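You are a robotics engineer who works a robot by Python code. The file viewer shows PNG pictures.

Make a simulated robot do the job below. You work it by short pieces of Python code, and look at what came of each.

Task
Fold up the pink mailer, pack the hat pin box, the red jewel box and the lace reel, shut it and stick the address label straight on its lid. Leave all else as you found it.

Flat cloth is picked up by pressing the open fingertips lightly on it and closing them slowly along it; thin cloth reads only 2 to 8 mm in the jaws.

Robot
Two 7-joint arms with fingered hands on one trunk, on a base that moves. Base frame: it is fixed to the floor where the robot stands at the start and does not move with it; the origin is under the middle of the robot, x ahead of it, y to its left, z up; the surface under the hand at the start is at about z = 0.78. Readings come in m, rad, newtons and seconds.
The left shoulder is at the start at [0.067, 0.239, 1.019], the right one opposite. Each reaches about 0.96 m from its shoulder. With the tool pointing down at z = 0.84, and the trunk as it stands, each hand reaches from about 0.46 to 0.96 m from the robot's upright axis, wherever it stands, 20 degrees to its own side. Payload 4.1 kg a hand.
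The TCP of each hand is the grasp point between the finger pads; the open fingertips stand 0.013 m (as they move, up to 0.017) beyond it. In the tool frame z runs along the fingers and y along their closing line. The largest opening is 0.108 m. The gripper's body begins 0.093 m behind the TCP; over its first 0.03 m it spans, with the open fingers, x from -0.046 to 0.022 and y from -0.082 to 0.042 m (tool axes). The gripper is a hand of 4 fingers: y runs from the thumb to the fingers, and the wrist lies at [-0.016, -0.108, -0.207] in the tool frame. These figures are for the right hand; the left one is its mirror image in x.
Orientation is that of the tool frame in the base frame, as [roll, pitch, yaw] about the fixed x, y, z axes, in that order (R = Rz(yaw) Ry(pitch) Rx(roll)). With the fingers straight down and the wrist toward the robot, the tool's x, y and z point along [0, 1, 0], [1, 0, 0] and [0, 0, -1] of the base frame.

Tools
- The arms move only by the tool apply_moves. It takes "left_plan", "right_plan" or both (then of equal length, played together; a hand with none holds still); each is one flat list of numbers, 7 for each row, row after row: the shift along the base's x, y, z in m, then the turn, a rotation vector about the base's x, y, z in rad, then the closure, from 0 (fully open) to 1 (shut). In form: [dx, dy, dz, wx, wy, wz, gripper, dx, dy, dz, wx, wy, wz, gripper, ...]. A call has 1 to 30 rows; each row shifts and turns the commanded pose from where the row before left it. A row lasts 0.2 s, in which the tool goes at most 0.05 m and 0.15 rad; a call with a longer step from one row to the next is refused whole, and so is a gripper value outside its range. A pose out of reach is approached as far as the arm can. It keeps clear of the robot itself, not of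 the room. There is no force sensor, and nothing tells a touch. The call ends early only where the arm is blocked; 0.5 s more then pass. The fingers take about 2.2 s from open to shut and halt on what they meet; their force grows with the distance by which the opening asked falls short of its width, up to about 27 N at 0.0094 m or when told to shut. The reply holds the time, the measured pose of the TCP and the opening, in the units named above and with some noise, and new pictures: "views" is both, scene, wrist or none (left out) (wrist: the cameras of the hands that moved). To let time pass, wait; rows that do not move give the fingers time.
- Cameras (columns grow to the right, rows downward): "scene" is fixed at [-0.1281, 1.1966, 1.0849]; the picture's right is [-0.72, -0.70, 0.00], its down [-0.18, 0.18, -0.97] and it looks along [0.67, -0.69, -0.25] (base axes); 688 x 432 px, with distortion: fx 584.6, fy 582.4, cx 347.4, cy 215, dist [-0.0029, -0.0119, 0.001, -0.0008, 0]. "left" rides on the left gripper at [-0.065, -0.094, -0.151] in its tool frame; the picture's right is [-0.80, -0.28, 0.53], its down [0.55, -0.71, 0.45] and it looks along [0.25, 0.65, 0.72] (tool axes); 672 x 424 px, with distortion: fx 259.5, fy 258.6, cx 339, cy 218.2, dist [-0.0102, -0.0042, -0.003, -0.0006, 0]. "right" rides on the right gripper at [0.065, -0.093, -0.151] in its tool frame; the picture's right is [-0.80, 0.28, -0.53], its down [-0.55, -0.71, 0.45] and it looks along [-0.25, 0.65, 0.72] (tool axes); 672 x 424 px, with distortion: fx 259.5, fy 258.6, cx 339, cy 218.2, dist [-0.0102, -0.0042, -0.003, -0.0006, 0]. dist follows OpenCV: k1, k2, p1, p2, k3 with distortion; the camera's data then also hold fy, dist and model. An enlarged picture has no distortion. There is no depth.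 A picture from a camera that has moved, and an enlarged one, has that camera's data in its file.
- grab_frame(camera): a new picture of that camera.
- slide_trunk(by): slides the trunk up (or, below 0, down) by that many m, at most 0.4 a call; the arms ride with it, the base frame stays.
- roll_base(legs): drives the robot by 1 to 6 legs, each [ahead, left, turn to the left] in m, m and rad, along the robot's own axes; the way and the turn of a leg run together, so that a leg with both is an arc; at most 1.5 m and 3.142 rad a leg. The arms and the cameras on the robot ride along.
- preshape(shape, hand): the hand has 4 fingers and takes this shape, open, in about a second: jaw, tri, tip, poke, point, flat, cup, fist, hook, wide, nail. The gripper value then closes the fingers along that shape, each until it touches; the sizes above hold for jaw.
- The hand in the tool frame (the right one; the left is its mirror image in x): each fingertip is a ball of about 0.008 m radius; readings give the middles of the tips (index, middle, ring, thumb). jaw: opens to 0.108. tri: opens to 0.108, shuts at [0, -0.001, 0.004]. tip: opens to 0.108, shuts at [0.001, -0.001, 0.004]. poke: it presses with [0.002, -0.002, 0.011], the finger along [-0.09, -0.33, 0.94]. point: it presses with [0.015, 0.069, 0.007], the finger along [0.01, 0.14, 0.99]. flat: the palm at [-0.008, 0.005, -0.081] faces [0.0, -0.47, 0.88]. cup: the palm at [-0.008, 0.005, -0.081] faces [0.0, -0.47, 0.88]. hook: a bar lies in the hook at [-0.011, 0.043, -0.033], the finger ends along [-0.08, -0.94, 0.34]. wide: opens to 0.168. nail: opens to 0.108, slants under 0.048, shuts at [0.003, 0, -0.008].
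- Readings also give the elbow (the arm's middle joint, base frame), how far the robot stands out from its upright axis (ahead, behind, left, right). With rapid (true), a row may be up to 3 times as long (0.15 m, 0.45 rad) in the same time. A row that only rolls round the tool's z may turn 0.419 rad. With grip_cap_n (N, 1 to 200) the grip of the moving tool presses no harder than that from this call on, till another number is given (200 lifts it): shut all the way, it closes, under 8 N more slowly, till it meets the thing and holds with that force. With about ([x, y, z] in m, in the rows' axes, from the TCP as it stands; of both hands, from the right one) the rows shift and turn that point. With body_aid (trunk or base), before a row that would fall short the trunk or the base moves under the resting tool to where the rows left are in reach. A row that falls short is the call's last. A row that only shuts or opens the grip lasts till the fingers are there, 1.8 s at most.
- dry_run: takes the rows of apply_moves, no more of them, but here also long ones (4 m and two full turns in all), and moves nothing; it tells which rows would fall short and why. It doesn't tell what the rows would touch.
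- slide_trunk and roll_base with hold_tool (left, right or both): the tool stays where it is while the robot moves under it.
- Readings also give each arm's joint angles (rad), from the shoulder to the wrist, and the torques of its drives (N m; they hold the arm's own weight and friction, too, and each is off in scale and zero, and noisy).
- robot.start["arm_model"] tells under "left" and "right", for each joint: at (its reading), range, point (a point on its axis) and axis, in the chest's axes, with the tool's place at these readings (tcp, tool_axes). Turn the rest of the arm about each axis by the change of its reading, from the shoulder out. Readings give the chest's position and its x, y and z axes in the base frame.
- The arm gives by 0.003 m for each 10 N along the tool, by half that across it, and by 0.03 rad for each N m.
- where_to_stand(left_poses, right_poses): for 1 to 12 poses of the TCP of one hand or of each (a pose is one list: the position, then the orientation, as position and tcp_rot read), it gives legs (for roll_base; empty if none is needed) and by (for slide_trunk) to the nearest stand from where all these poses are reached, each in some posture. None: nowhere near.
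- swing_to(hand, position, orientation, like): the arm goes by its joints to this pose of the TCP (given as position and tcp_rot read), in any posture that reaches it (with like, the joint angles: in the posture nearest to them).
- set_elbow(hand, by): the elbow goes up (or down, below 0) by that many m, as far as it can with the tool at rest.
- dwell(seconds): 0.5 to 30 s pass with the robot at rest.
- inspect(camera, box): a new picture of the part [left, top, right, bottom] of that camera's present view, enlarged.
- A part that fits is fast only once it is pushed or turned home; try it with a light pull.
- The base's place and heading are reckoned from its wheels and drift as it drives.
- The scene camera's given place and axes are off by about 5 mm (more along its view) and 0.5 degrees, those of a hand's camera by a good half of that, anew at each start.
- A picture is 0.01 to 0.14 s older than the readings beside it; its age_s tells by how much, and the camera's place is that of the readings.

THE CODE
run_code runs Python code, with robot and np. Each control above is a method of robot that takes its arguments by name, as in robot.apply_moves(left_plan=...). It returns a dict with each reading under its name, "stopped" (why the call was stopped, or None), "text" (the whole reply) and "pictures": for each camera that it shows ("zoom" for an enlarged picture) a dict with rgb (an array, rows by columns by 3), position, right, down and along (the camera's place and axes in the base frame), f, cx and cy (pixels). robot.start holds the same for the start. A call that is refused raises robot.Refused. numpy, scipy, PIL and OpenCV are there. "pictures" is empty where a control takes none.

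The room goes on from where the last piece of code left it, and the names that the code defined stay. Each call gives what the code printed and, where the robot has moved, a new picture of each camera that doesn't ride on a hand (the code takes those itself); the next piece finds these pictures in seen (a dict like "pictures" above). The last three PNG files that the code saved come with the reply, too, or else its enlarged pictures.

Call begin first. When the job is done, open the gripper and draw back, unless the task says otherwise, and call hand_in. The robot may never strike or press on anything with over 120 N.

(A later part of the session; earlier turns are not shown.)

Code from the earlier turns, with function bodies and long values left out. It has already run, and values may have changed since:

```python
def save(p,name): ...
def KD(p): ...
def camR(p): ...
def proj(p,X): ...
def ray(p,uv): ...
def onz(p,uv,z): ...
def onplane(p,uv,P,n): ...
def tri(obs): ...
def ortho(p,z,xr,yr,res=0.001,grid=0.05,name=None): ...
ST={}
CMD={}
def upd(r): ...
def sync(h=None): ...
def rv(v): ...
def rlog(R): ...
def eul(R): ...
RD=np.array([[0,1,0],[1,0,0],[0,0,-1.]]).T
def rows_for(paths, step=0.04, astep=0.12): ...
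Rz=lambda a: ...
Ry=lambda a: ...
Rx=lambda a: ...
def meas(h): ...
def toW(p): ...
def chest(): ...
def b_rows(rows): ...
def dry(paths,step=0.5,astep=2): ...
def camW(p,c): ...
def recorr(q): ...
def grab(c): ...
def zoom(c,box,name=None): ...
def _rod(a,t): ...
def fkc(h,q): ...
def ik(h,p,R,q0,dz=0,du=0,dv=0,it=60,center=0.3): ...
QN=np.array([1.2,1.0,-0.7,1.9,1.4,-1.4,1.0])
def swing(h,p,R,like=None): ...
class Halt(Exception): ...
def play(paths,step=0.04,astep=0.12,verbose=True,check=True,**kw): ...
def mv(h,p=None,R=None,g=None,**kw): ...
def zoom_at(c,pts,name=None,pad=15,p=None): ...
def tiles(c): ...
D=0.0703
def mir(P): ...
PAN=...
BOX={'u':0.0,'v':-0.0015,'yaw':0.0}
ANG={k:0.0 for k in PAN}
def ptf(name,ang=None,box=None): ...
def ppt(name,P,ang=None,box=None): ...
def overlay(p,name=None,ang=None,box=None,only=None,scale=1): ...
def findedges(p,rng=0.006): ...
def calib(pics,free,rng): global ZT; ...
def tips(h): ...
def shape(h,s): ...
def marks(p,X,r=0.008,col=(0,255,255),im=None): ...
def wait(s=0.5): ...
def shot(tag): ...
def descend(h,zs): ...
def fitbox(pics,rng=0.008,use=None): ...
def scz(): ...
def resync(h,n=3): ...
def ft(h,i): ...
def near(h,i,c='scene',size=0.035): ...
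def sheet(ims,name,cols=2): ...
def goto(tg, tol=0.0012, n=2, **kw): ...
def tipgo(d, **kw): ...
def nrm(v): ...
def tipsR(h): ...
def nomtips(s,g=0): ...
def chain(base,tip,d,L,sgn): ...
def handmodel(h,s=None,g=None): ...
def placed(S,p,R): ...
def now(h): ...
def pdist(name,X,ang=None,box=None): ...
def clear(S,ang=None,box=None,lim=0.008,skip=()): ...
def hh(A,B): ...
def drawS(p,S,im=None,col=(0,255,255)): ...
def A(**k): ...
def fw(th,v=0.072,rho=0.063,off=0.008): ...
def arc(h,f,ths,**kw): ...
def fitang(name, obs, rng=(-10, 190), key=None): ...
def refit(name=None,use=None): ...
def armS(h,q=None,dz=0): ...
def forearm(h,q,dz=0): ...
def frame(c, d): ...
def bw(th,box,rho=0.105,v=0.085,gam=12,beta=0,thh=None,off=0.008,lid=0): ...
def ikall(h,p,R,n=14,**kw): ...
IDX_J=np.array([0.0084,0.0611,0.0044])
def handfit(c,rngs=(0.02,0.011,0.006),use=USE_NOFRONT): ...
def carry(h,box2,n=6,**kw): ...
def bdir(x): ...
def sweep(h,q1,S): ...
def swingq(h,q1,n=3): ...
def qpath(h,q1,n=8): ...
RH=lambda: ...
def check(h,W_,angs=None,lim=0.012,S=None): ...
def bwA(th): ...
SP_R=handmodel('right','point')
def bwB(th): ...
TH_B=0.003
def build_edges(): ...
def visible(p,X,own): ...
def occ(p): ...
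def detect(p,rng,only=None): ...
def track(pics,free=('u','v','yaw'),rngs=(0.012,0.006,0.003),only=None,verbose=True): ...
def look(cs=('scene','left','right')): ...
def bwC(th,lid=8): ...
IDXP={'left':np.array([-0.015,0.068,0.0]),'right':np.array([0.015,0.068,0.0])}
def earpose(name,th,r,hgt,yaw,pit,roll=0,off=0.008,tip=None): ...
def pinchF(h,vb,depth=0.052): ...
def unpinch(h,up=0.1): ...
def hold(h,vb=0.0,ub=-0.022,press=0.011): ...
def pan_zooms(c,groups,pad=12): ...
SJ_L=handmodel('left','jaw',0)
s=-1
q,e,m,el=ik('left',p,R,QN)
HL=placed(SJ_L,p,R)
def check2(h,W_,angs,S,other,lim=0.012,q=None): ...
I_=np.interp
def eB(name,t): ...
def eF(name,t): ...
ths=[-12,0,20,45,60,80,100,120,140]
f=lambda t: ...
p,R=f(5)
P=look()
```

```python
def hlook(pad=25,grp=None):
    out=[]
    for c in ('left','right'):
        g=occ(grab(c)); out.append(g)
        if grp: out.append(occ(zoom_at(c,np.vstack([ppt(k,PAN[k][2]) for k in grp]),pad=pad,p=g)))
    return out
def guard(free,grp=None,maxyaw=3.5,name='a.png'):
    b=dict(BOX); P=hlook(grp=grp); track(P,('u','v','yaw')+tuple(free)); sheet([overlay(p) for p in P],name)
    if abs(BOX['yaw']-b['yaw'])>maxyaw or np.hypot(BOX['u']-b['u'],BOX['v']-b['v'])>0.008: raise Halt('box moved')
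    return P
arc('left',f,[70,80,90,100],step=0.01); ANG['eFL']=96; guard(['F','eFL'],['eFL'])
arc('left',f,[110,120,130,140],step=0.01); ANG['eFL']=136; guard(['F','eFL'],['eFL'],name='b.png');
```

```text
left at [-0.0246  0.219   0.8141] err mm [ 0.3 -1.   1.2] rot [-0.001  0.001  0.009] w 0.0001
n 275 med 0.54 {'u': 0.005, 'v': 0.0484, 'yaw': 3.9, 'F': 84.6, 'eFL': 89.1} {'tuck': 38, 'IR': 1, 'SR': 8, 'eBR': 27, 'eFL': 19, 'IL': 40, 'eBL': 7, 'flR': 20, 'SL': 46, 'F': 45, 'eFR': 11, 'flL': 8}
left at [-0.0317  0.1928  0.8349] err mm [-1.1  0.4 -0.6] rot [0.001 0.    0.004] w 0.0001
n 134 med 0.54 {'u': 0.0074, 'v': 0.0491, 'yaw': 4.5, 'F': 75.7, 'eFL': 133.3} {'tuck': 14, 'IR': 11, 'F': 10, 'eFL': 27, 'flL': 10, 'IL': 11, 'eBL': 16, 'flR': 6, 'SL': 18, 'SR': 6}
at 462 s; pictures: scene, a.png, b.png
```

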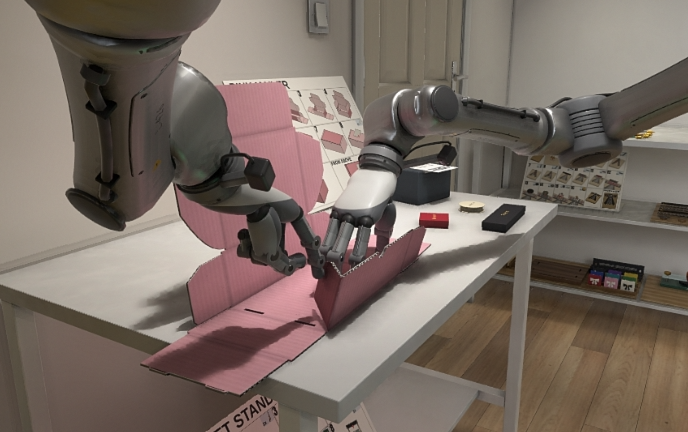

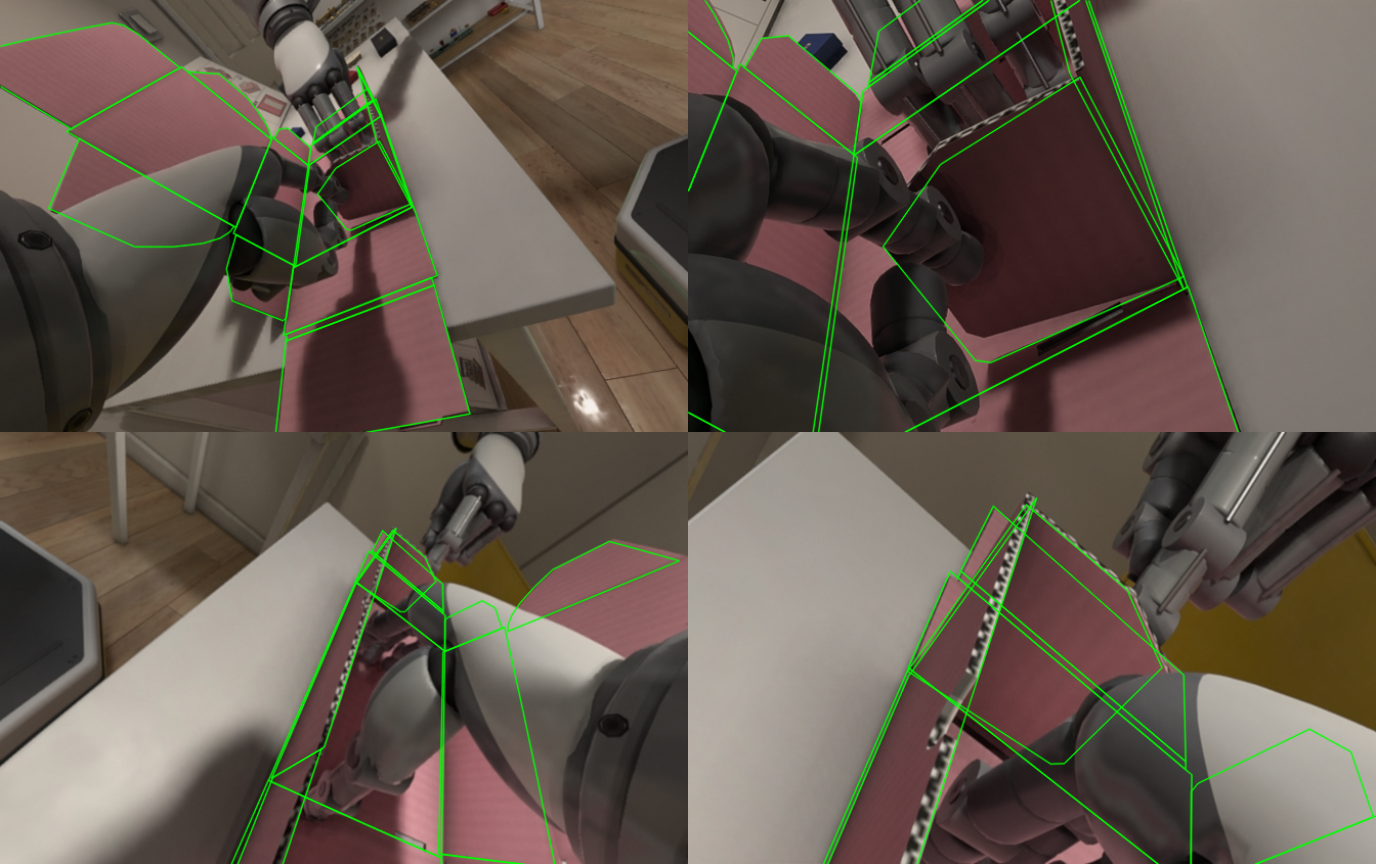

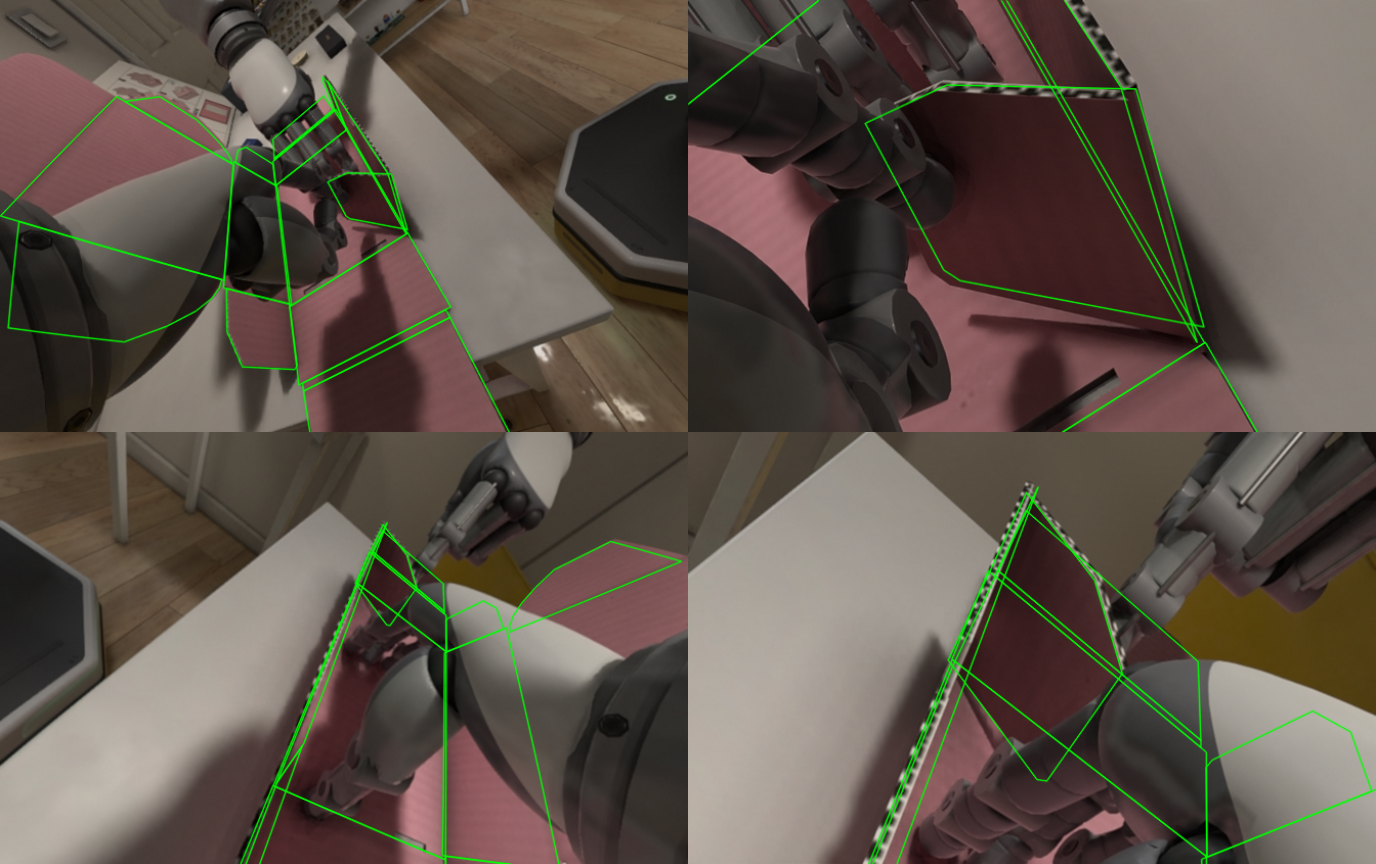

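```python
def f2(t): return earpose('eFL',t,0.043,0.052,-88,-5)
arc('left',f2,[125,110,95,80,68],step=0.012); wait(1); ANG.update(eFL=88,F=80); guard(['F','eFL'],['eFL']);
```

```text
left at [-0.0443  0.2438  0.8365] err mm [-1.1 -0.1  1.1] rot [-0.    -0.002  0.005] w 0.1036
n 207 med 0.76 {'u': 0.0068, 'v': 0.0495, 'yaw': 4.4, 'F': 79.4, 'eFL': 84.5} {'tuck': 26, 'IR': 12, 'SR': 7, 'eFL': 25, 'IL': 28, 'eBL': 7, 'flR': 18, 'SL': 48, 'F': 14, 'eFR': 6, 'flL': 11}
at 466 s; pictures: scene, a.png
```

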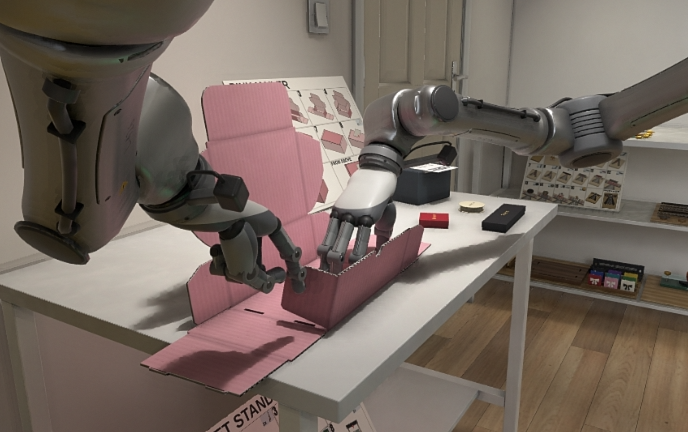

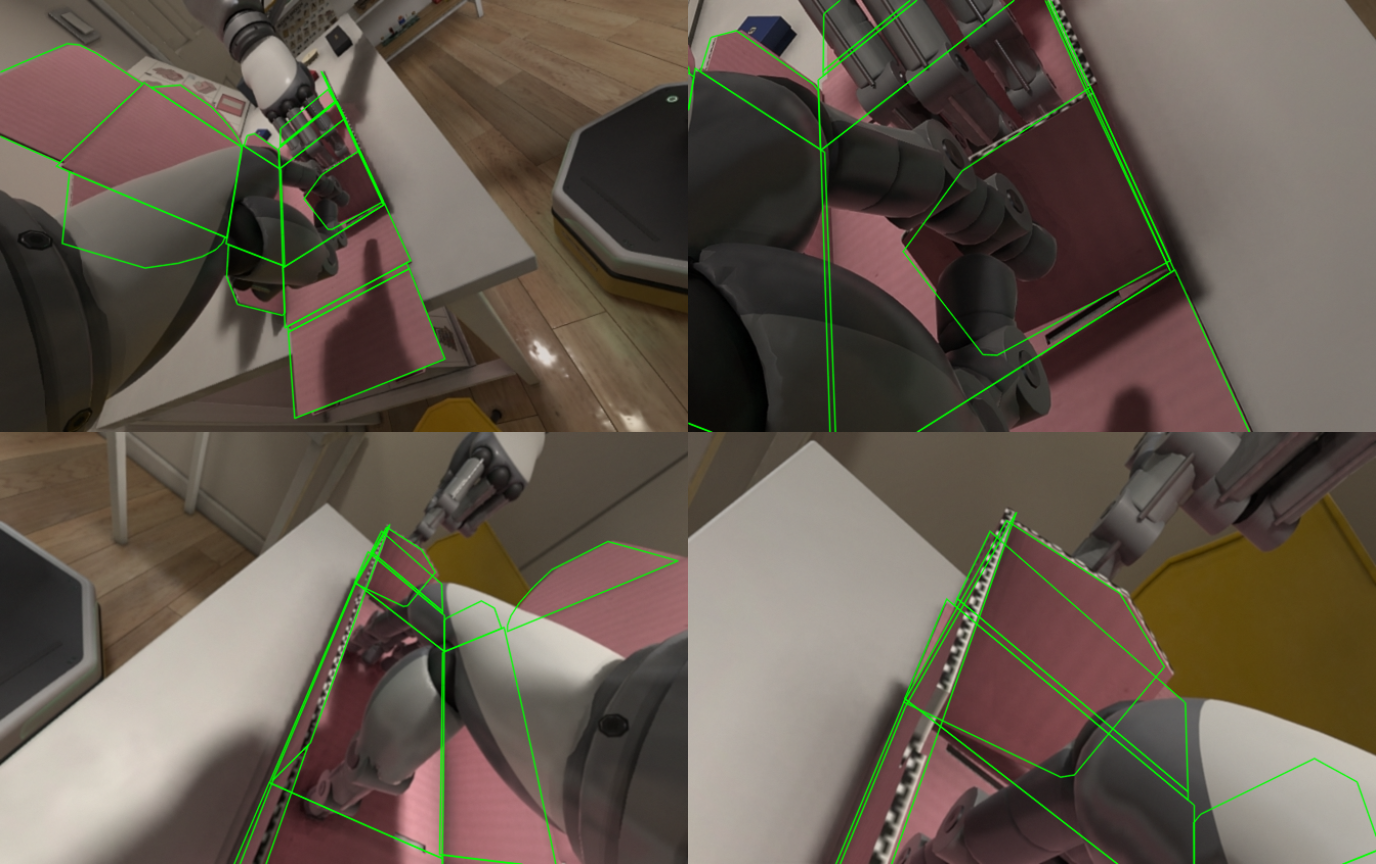

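```python
ANG['F']=77
def f3(t): return earpose('eFL',t,0.043,0.050,-90,I_(t,[90,140],[-5,2]))
check('left',[f3(150)],[A(eFL=148)])
arc('left',f3,[85,100,115,130,140,150],step=0.012); ANG.update(eFL=146,F=74); guard(['F','eFL'],['eFL'],name='b.png')
ANG['F']=78; arc('left',f3,[135,120,105,90,78],step=0.012); wait(1); ANG.update(eFL=95,F=80); guard(['F','eFL'],['eFL']);
```

```text
0 [-0.0414  0.1866  0.8398] e0.000 m0.67 ['eFL~index tip -1', 'eFL~index 1'] index tip~index 44
left at [-0.0419  0.186   0.8413] err mm [-0.5 -0.6  1.5] rot [-0.001  0.002  0.009] w 0.1036
n 156 med 0.52 {'u': 0.0063, 'v': 0.0454, 'yaw': 4.4, 'F': 71.1, 'eFL': 139.9} {'tuck': 8, 'IR': 12, 'F': 24, 'eFL': 31, 'eFR': 2, 'flL': 12, 'IL': 12, 'eBL': 17, 'flR': 15, 'SL': 18}
left at [-0.0346  0.2334  0.8344] err mm [ 0.1 -0.4  1.1] rot [-0.002  0.006  0.006] w 0.0
n 150 med 0.59 {'u': 0.0058, 'v': 0.0494, 'yaw': 4.4, 'F': 76.1, 'eFL': 106.4} {'tuck': 23, 'IR': 11, 'F': 2, 'eFL': 22, 'IL': 20, 'eBL': 8, 'flR': 10, 'SL': 30, 'flL': 19}
at 478 s; pictures: scene, b.png, a.png
```

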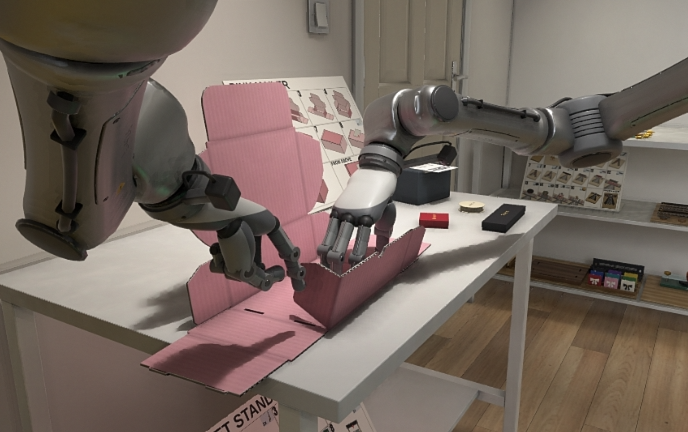

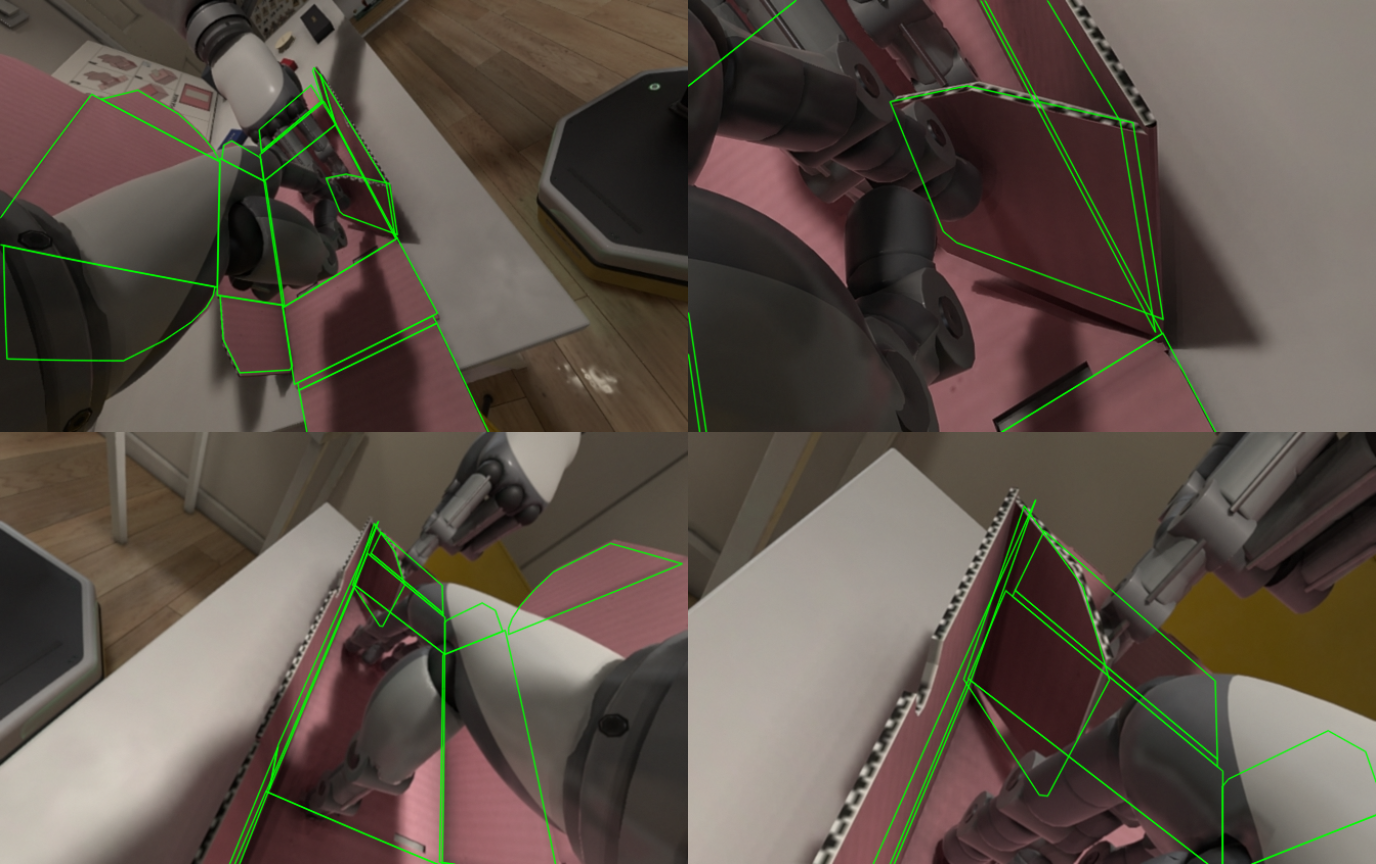

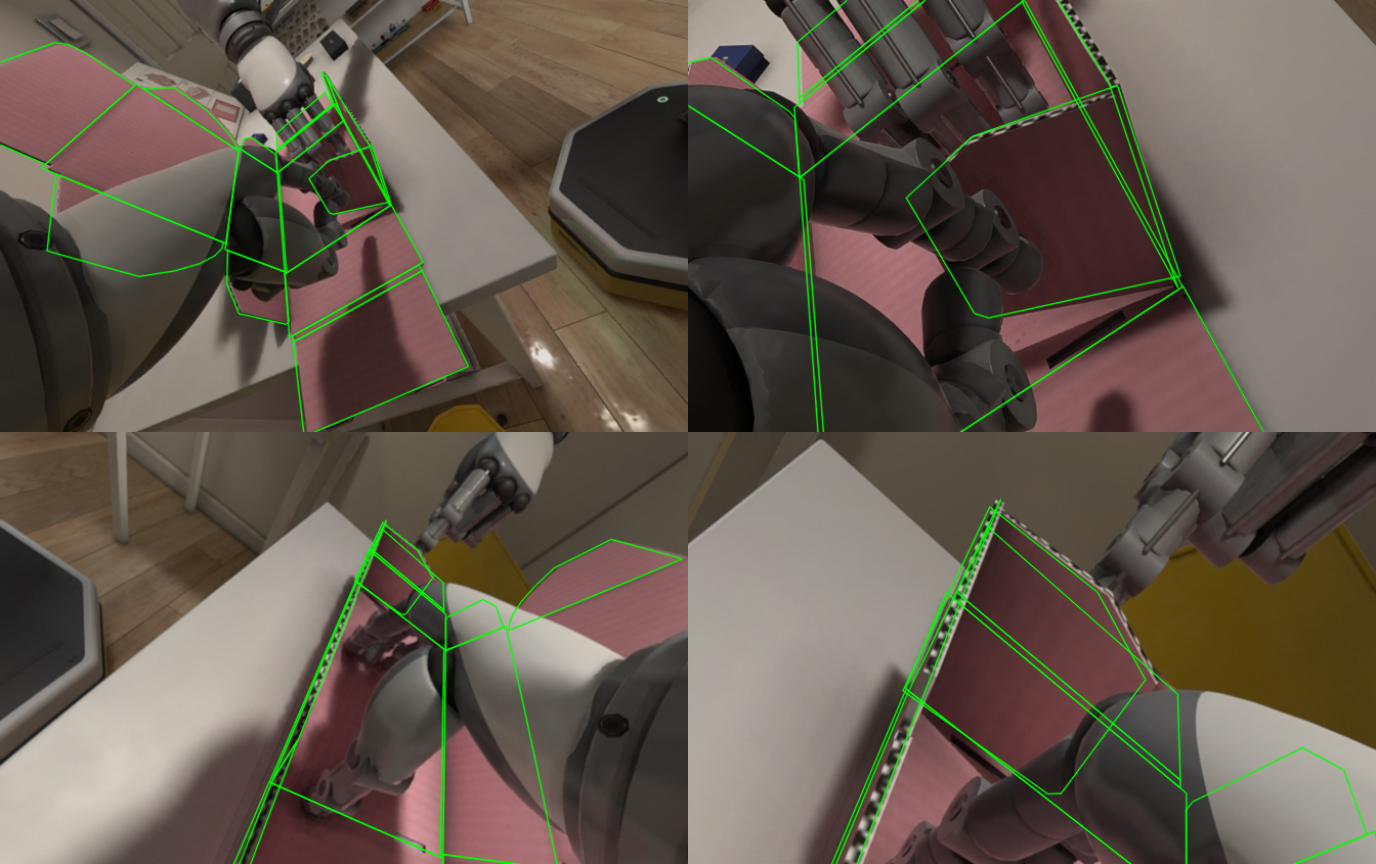

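```python
ANG.update(eFL=104,F=77)
def eB(name,t): return earpose(name,t,I_(t,[0,90,140],[0.053,0.05,0.048]),I_(t,[0,140],[0.02,0.022]),I_(t,[0,40,90,140],[-100,-88,-72,-62]),I_(t,[0,60,110,140],[-22,-22,-18,-16]))
fb=lambda t: eB('eBL',t)
ths=[-14,0,20,45,60,80,100,120,142]
check('left',[fb(t) for t in ths],[A(eBL=max(t,0)) for t in ths])
p0=CMD['left'][0]; p,R=fb(-14)
W_=[(p0+bdir([0,0.03,0.0]),CMD['left'][1],None),(p0+bdir([0.03,0.10,0.05]),R,None),(p+bdir([0.005,0.06,0.06]),R,None),(p+bdir([0.005,0.04,0.005]),R,None),(p,R,None)]
check('left',W_)
```

```text
0 [0.1102 0.2716 0.7726] e0.132 m0.00 ['eBL~index 10', 'table~index tip 10'] index tip~ring 159
1 [0.0976 0.2745 0.7747] e0.104 m0.00 ['eBL~index tip -0', 'eBL~index -3'] index tip~ring 154
2 [0.073  0.2744 0.778 ] e0.067 m0.00 ['eBL~index tip -0', 'eBL~index -0', 'SL~index tip 12'] index tip~ring 144
3 [0.0449 0.265  0.7818] e1.264 m0.00 ['eBL~index tip -1', 'eBL~index 1'] index tip~ring 126
4 [0.0307 0.2552 0.7836] e0.914 m0.00 ['eBL~index tip -1', 'eBL~index 2'] index tip~ring 114
5 [0.0161 0.2393 0.7871] e0.585 m0.00 ['eBL~index tip -1', 'eBL~index 3'] index tip~ring 96
6 [0.0088 0.2215 0.7896] e0.560 m0.00 ['eBL~index tip -1', 'eBL~index 3'] index tip~ring 79
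7 [0.0088 0.2043 0.7909] e0.594 m0.00 ['eBL~index tip -1', 'eBL~index 3'] index tip~ring 66
8 [0.0152 0.1883 0.7911] e0.627 m0.00 ['eBL~index tip -1', 'eBL~index 3'] index tip~ring 59
0 [-0.037   0.2637  0.8333] e0.000 m0.81 [] index tip~ring 117
1 [-0.0124  0.3358  0.8833] e0.000 m0.62 [] index tip~ring 202
2 [0.1106 0.3318 0.8326] e0.118 m0.00 [] index tip~ring 209
3 [0.1122 0.3119 0.7776] e0.139 m0.00 [] index tip~ring 194
4 [0.1102 0.2716 0.7726] e0.104 m0.00 ['eBL~index 10', 'table~index tip 10'] index tip~ring 159
at 478 s; pictures: none, as the robot has not moved
```

```python
def eB(name,t): return earpose(name,t,I_(t,[0,90,140],[0.054,0.05,0.048]),I_(t,[0,140],[0.02,0.022]),I_(t,[0,40,90,140],[-78,-76,-68,-60]),I_(t,[0,60,110,140],[-24,-22,-18,-16]))
ths=[-18,0,20,45,60,80,100,120,142]
check('left',[fb(t) for t in ths],[A(eBL=max(t,0)) for t in ths])
p,R=fb(-18)
W_=[(p0+bdir([0,0.03,0.0]),CMD['left'][1],None),(p0+bdir([0.03,0.10,0.05]),R,None),(p+bdir([0.0,0.06,0.06]),R,None),(p+bdir([0.0,0.04,0.005]),R,None),(p,R,None)]
check('left',W_); print(dry({'left':W_+[(*fb(t),None) for t in ths]}))
```

```text
0 [0.0897 0.2737 0.7698] e0.000 m0.74 ['eBL~index 6', 'table~index tip 9'] index tip~ring 161
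1 [0.0733 0.2781 0.7725] e0.000 m0.85 ['eBL~index tip -0', 'eBL~index -7', 'IL~thumb 11'] index tip~ring 155
2 [0.0538 0.2761 0.7766] e0.000 m1.01 ['eBL~index tip -0', 'eBL~index -3'] index tip~ring 144
3 [0.032  0.2651 0.7813] e0.000 m1.06 ['eBL~index tip -1', 'eBL~index 1'] index tip~ring 126
4 [0.0205 0.2547 0.7837] e0.000 m1.07 ['eBL~index tip -1', 'eBL~index 1'] index tip~ring 114
5 [0.0097 0.2383 0.7871] e0.000 m1.05 ['eBL~index tip -1', 'eBL~index 2'] index tip~ring 96
6 [0.0048 0.2205 0.7896] e0.000 m0.97 ['eBL~index tip -1', 'eBL~index 3'] index tip~ring 79
7 [0.0057 0.2033 0.7909] e0.000 m0.91 ['eBL~index tip -1', 'eBL~index 3'] index tip~ring 66
8 [0.013  0.1875 0.7911] e0.000 m0.89 ['eBL~index tip -1', 'eBL~index 3'] index tip~ring 59
0 [-0.037   0.2637  0.8333] e0.000 m0.81 [] index tip~ring 117
1 [-0.0124  0.3358  0.8833] e0.000 m1.04 [] index tip~ring 199
2 [0.0851 0.3336 0.8298] e0.000 m0.74 [] index tip~ring 208
3 [0.0866 0.3136 0.7748] e0.000 m0.65 [] index tip~ring 193
4 [0.0897 0.2737 0.7698] e0.000 m0.74 ['eBL~index 7', 'table~index tip 9'] index tip~ring 161
every row is in reach
at 480 s; pictures: scene
```

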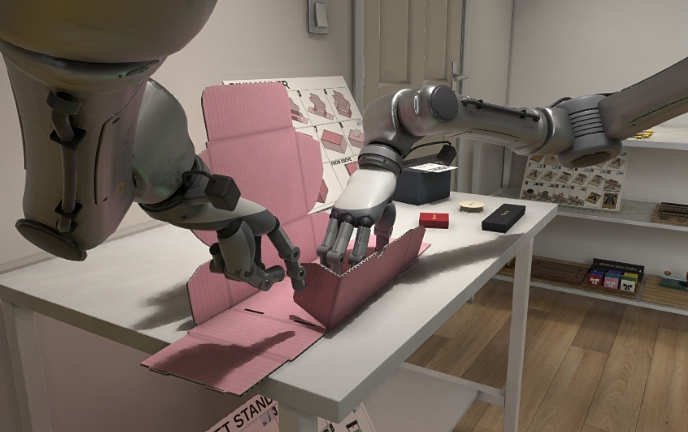

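```python
play({'left':W_[:4]},step=0.03,verbose=False); goto({'left':W_[3][:2]}); play({'left':W_[4:]},step=0.015)
arc('left',fb,[-8,0,10,20,30,40,50,60],step=0.01); ANG['eBL']=55; guard(['B','eBL'],['eBL']);
```

```text
left at [0.0874 0.3139 0.7743] err [ 0.8  0.3 -0.5]
left at [0.0896 0.2739 0.7721] err mm [-0.1  0.2  2.3] rot [0.007 0.007 0.001] w 0.0
left at [0.0206 0.2549 0.7818] err mm [ 0.1  0.3 -1.9] rot [0.005 0.003 0.001] w 0.1039
n 143 med 0.58 {'u': 0.0042, 'v': 0.0518, 'yaw': 3.5, 'B': 87.6, 'eBL': 59.0} {'tuck': 1, 'IR': 8, 'eBR': 13, 'eFL': 16, 'flL': 38, 'IL': 17, 'eBL': 6, 'flR': 27, 'SL': 12}
at 498 s; pictures: scene, a.png
```

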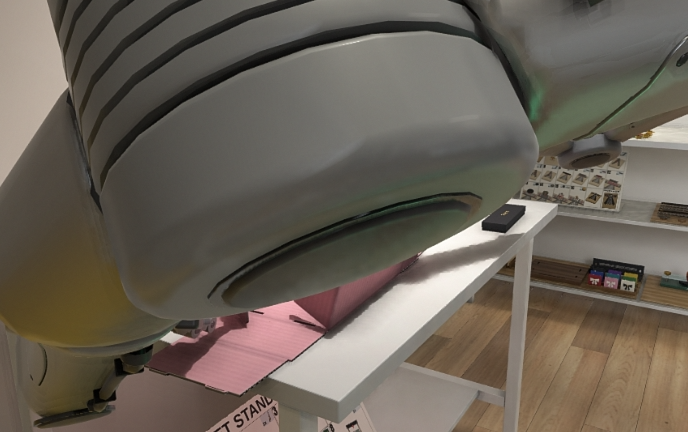

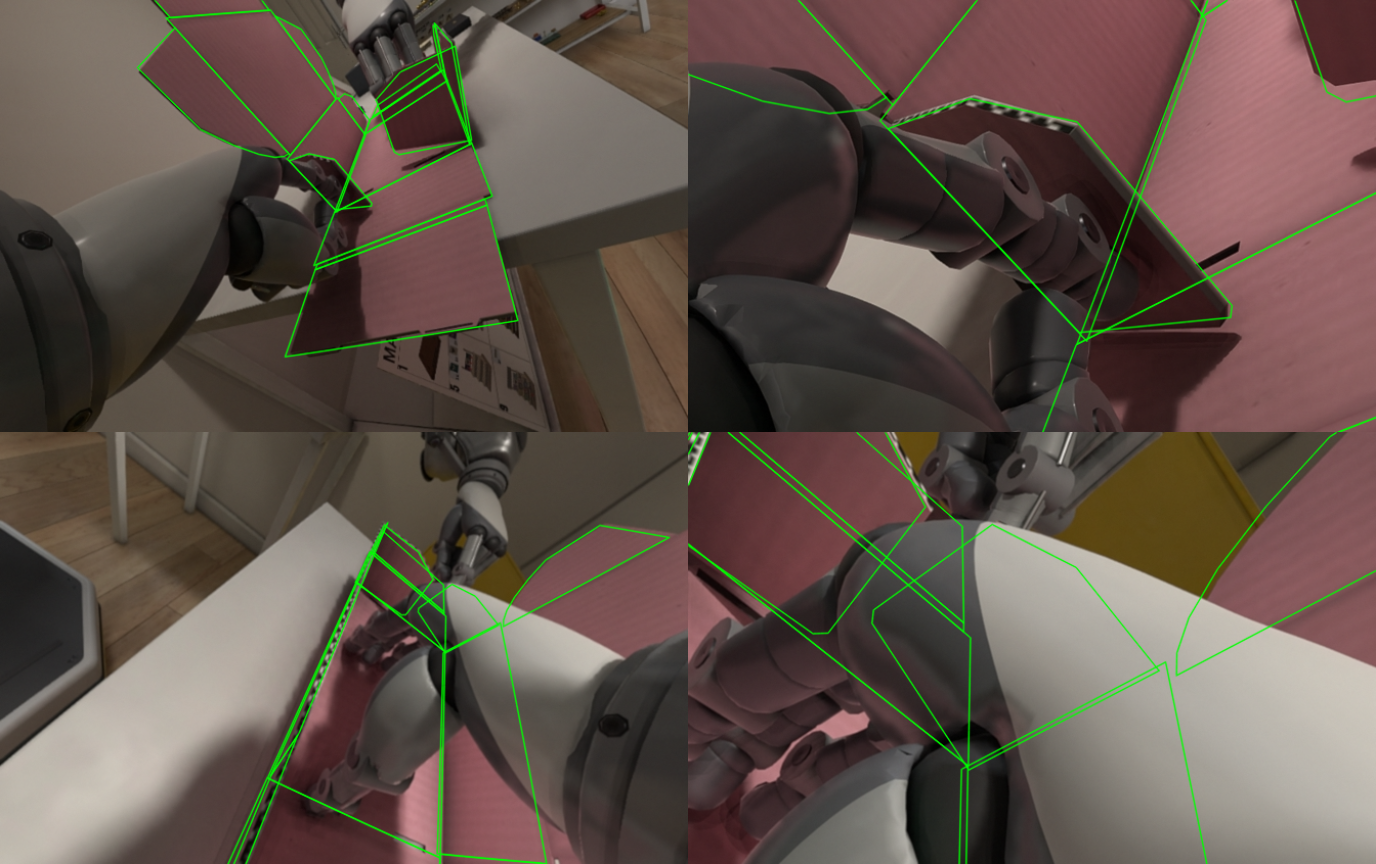

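```python
ANG['B']=84
check('left',[fb(t) for t in (100,120,143)],[A(eBL=t) for t in (100,120,143)],lim=0.015)
arc('left',fb,[70,80,90,100,110,120,130,137,143],step=0.01); ANG['eBL']=139; guard(['B','eBL'],['eBL'],name='b.png')
arc('left',fb,[130,115,100,88,76],step=0.012); wait(1); ANG['eBL']=95; guard(['B','eBL'],['eBL']);
```

```text
0 [0.004  0.2228 0.7867] e0.000 m0.97 ['eBL~index tip -0', 'eBL~index 4'] index tip~ring 81
1 [0.0047 0.2056 0.7883] e0.000 m0.91 ['eBL~index tip -0', 'eBL~index 4'] index tip~ring 67
2 [0.0124 0.189  0.7889] e0.000 m0.88 ['eBL~index tip -0', 'eBL~index 4'] index tip~ring 59
left at [0.0117 0.1882 0.7877] err mm [-0.7 -0.9 -1.2] rot [-0.     0.001  0.004] w 0.1039
n 93 med 0.61 {'u': 0.004, 'v': 0.0448, 'yaw': 3.7, 'B': 85.5, 'eBL': 177.9} {'tuck': 2, 'IR': 1, 'SR': 1, 'eBR': 2, 'eFL': 12, 'flL': 30, 'IL': 12, 'flR': 11, 'SL': 17}
left at [0.0105 0.2353 0.781 ] err mm [ 1.  -1.7 -1.6] rot [ 0.004 -0.001 -0.004] w 0.1039
n 126 med 0.69 {'u': 0.0038, 'v': 0.0518, 'yaw': 3.6, 'B': 82.8, 'eBL': 107.6} {'tuck': 7, 'eBR': 14, 'eFL': 17, 'flL': 28, 'IL': 18, 'flR': 24, 'SL': 12, 'eBL': 1}
at 513 s; pictures: scene, b.png, a.png
```

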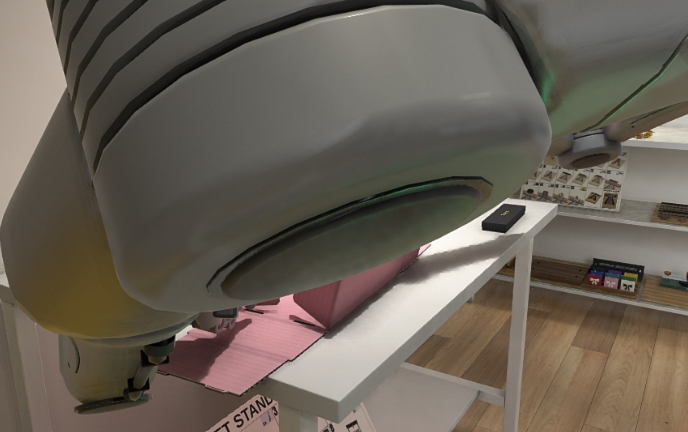

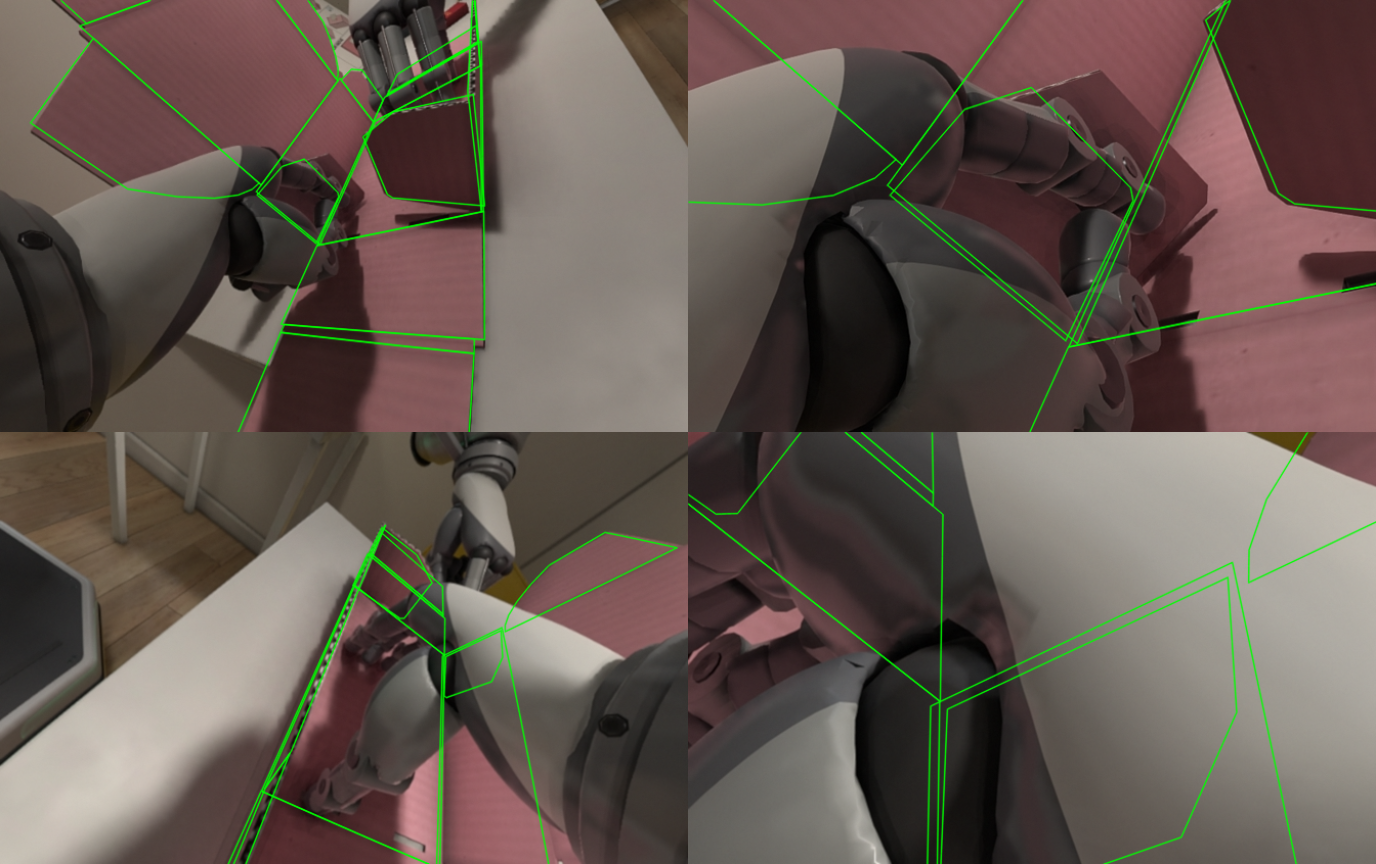

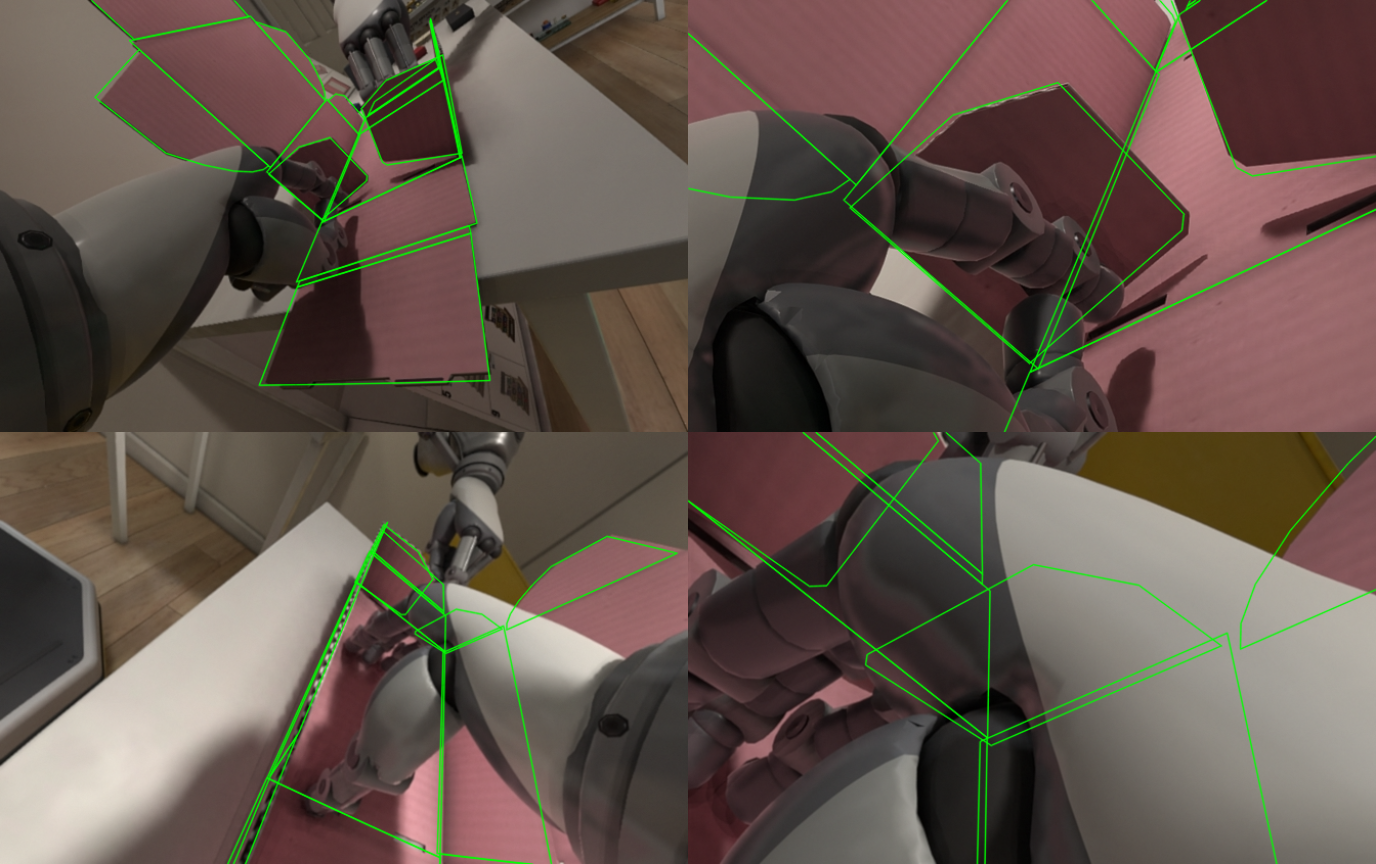

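```python
ANG.update(eBL=106,B=82)
p0=CMD['left'][0]; play({'left':[(p0+bdir([0,0.03,0.01]),None,None),(p0+bdir([-0.03,0.06,0.12]),None,None),([-0.04,0.30,0.98],Rz(-50)@RD,None)]},step=0.03,verbose=False)
p0=CMD['right'][0]; play({'right':[(p0+[0,0,0.02],None,None),(p0+[0,0,0.12],None,None),([-0.06,-0.2,0.97],Rz(45)@RD,None)]},step=0.025,verbose=False)
shape('left','jaw'); shape('right','point')
P=look()+pan_zooms('left',[['eFL','eBL']])+pan_zooms('right',[['eFL','eBL']]); track(P,('u','v','yaw','F','B','lid','eFL','eBL')); sheet([overlay(p) for p in P[:4]],'a.png')
def hold(h,vb=0.0,ub=-0.022,press=0.011,g=0):
    s=1 if h=='right' else -1; R=Rz(BOX['yaw']+s*88)@Ry(-1)@RD; I=nomtips('jaw',g)[0]*[s,1,1]
    p=ppt('base',[(ub,s*vb,0.008)])[0]-R@I
    print(clear(placed(handmodel(h,'jaw',g),p,R),lim=0.015,skip=['base']))
    play({h:[(p+[0,0,0.12],R,g)]},verbose=False); goto({h:(p+[0,0,0.012],R)},step=0.025)
    descend(h,[0.796,0.795-press])
R=Rz(BOX['yaw']-88)@Ry(-1)@RD; HL=placed(handmodel('left','jaw',0.3),ppt('base',[(-0.045,-0.015,0.008)])[0]-R@(nomtips('jaw',0.3)[0]*[-1,1,1]),R); print(clear(HL,lim=0.015,skip=['base']))
def eF(name,t): return earpose(name,t,I_(t,[0,90,140],[0.052,0.049,0.048]),I_(t,[0,140],[0.02,0.024]),I_(t,[0,60,90,140],[-40,-60,-80,-92]),I_(t,[0,60,100,140],[-22,-22,-16,-8]))
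ths=[-14,0,30,60,90,115,138]
check2('right',[eF('eFR',t) for t in ths],[A(eFR=max(t,0)) for t in ths],SP_R,HL)
check2('right',[eB('eBR',t) for t in [-18]+ths[1:]],[A(eBR=max(t,0),eFR=98) for t in ths],SP_R,HL)
```

```text
n 605 med 0.90 {'u': 0.0078, 'v': 0.0445, 'yaw': 4.3, 'F': 76.2, 'B': 84.5, 'lid': -0.7, 'eFL': 103.1, 'eBL': 103.0} {'tuck': 78, 'IR': 93, 'SR': 22, 'F': 18, 'eBR': 31, 'eFR': 21, 'flL': 37, 'IL': 98, 'flR': 55, 'SL': 90, 'eBL': 33, 'eFL': 21}
['eFL~thumb tip 10', 'eFL~thumb -1', 'table~index tip 3']
0 [-0.1111 -0.1703  0.7707] e0.000 m0.29 ['table~index tip 8'] index tip~index 125
1 [-0.0989 -0.1732  0.7737] e0.000 m0.32 ['eFR~index tip -0', 'eFR~index 1', 'table~index tip 11'] index tip~index 124
2 [-0.0634 -0.1734  0.7809] e0.000 m0.43 ['eFR~index tip -0', 'eFR~index 2'] index tip~index 116
3 [-0.0334 -0.1595  0.7868] e0.000 m0.55 ['eFR~index tip -0', 'eFR~index 3'] index tip~index 99
4 [-0.003  -0.1378  0.7952] e0.000 m0.10 ['eFR~index tip -0', 'eFR~index 3'] index tip~ring 74
5 [ 0.0011 -0.1167  0.8008] e0.000 m0.03 ['eFR~index tip -0', 'eFR~index 3'] index tip~middle 54
6 [-0.0025 -0.0992  0.8047] e0.000 m0.00 ['eFR~index tip -0', 'eFR~index 3'] index tip~index 37
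0 [ 0.1236 -0.1646  0.7718] e0.000 m0.69 ['eBR~index 9', 'table~index tip 11'] index tip~ring 148
1 [ 0.1079 -0.1714  0.7733] e0.000 m0.70 ['eBR~index tip -0', 'eBR~index -5'] index tip~ring 143
2 [ 0.0785 -0.1705  0.7775] e0.000 m0.77 ['eBR~index tip -0', 'eBR~index 0'] index tip~ring 126
3 [ 0.0516 -0.1563  0.7811] e0.000 m0.88 ['eBR~index tip -0', 'eBR~index 2'] index tip~ring 103
4 [ 0.0339 -0.1335  0.7852] e0.000 m0.87 ['eBR~index tip -0', 'eBR~index 3'] index tip~ring 77
5 [ 0.029  -0.112   0.7876] e0.000 m0.79 ['eBR~index tip -0', 'eBR~index 4'] index~ring 58
6 [ 0.0324 -0.0938  0.7887] e0.000 m0.77 ['eBR~index tip -0', 'eBR~index 3'] index~ring 46
at 525 s; pictures: scene, a.png
```

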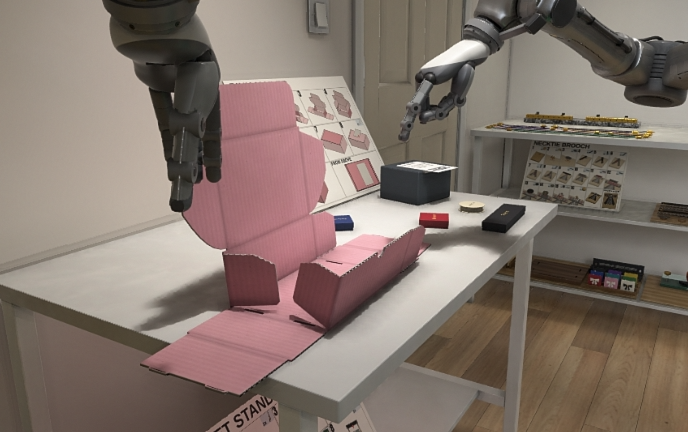

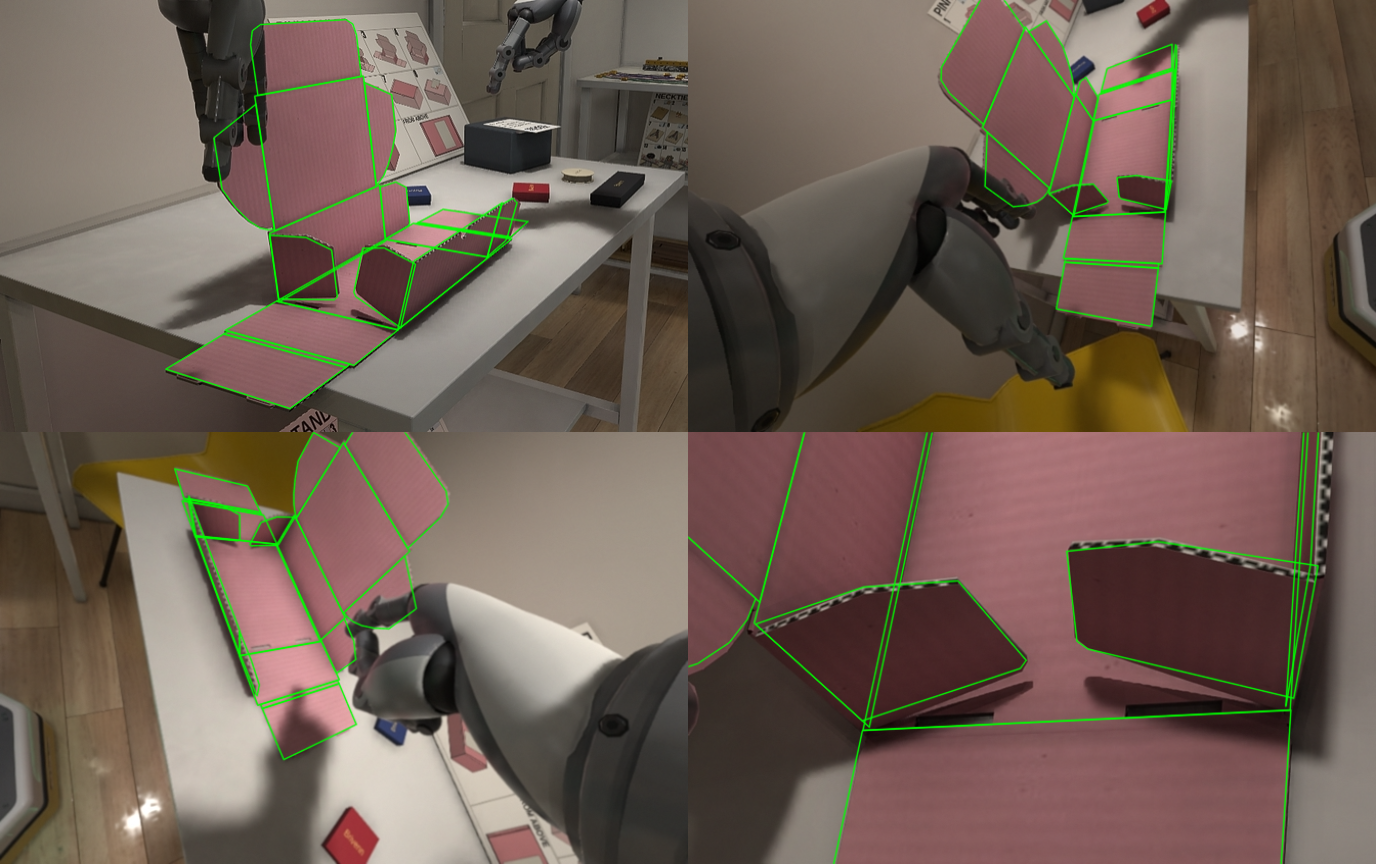

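```python
ANG['F']=75
hold('left',0.022,ub=-0.035,press=0.012,g=0.33)
def fpush(t,v=-0.06,rho=0.058):
    P=ppt('F',[(-D-rho,v,-TH_B-0.0085)],A(F=t))[0]; R=Rz(BOX['yaw']+35)@Ry(-15)@RD; return P-R@IDXP['right'],R
check('right',[fpush(t) for t in (62,75,92)],[A(F=t) for t in (75,75,92)])
p,R=fpush(60); mv('right',p+[-0.01,0,0.07],R,verbose=False); goto({'right':(p,R)},step=0.025)
arc('right',fpush,[70,78,85,90,93],step=0.008); ANG['F']=91; P=guard(['F'],['F'],name='b.png')
wait(10)
arc('right',fpush,[85,75,62],step=0.008); wait(1); ANG['F']=85; guard(['F'],['F']);
```

```text
['eFL~thumb 5', 'table~index tip 3']
left at [-0.0219  0.0654  0.8058] err [-0.6  1.  -0.9]
0.7960 meas 0.7958 tips z [0.792  0.7924 0.7962 0.7924] tq [20.35, 4.08, 7.02, -0.11, 0.73, 0.14, 0.08]
0.7830 meas 0.7950 tips z [0.7909 0.791  0.795  0.793 ] tq [9.01, 1.75, -1.96, -0.62, -1.65, 0.07, -0.57]
0 [-0.135  -0.0766  0.8109] e0.000 m0.15 [] index tip~index 59
1 [-0.1236 -0.0757  0.8178] e0.000 m0.16 ['F~index tip 1', 'F~index 2'] index tip~index 48
2 [-0.107  -0.0745  0.8227] e0.000 m0.20 ['F~index tip 1', 'F~index 4'] index tip~index 34
right at [-0.1363 -0.0752  0.8101] err [0.3 1.5 0.5]
right at [-0.1079 -0.0734  0.8217] err mm [-2.   1.  -1.1] rot [ 0.002 -0.004  0.003] w 0.0001
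n 291 med 0.44 {'u': 0.0073, 'v': 0.0455, 'yaw': 4.5, 'F': 91.8} {'IR': 38, 'SR': 22, 'F': 83, 'flR': 22, 'SL': 28, 'tuck': 27, 'eFL': 10, 'eFR': 12, 'flL': 4, 'IL': 41}
right at [-0.1368 -0.0736  0.81  ] err mm [-1.5  2.2 -0.9] rot [-0.002  0.001  0.007] w 0.0
n 276 med 0.50 {'u': 0.0061, 'v': 0.0454, 'yaw': 4.6, 'F': 89.2} {'IR': 49, 'SR': 30, 'F': 59, 'flR': 21, 'SL': 28, 'tuck': 28, 'eFL': 7, 'eFR': 3, 'flL': 3, 'IL': 44}
at 554 s; pictures: scene, b.png, a.png
```

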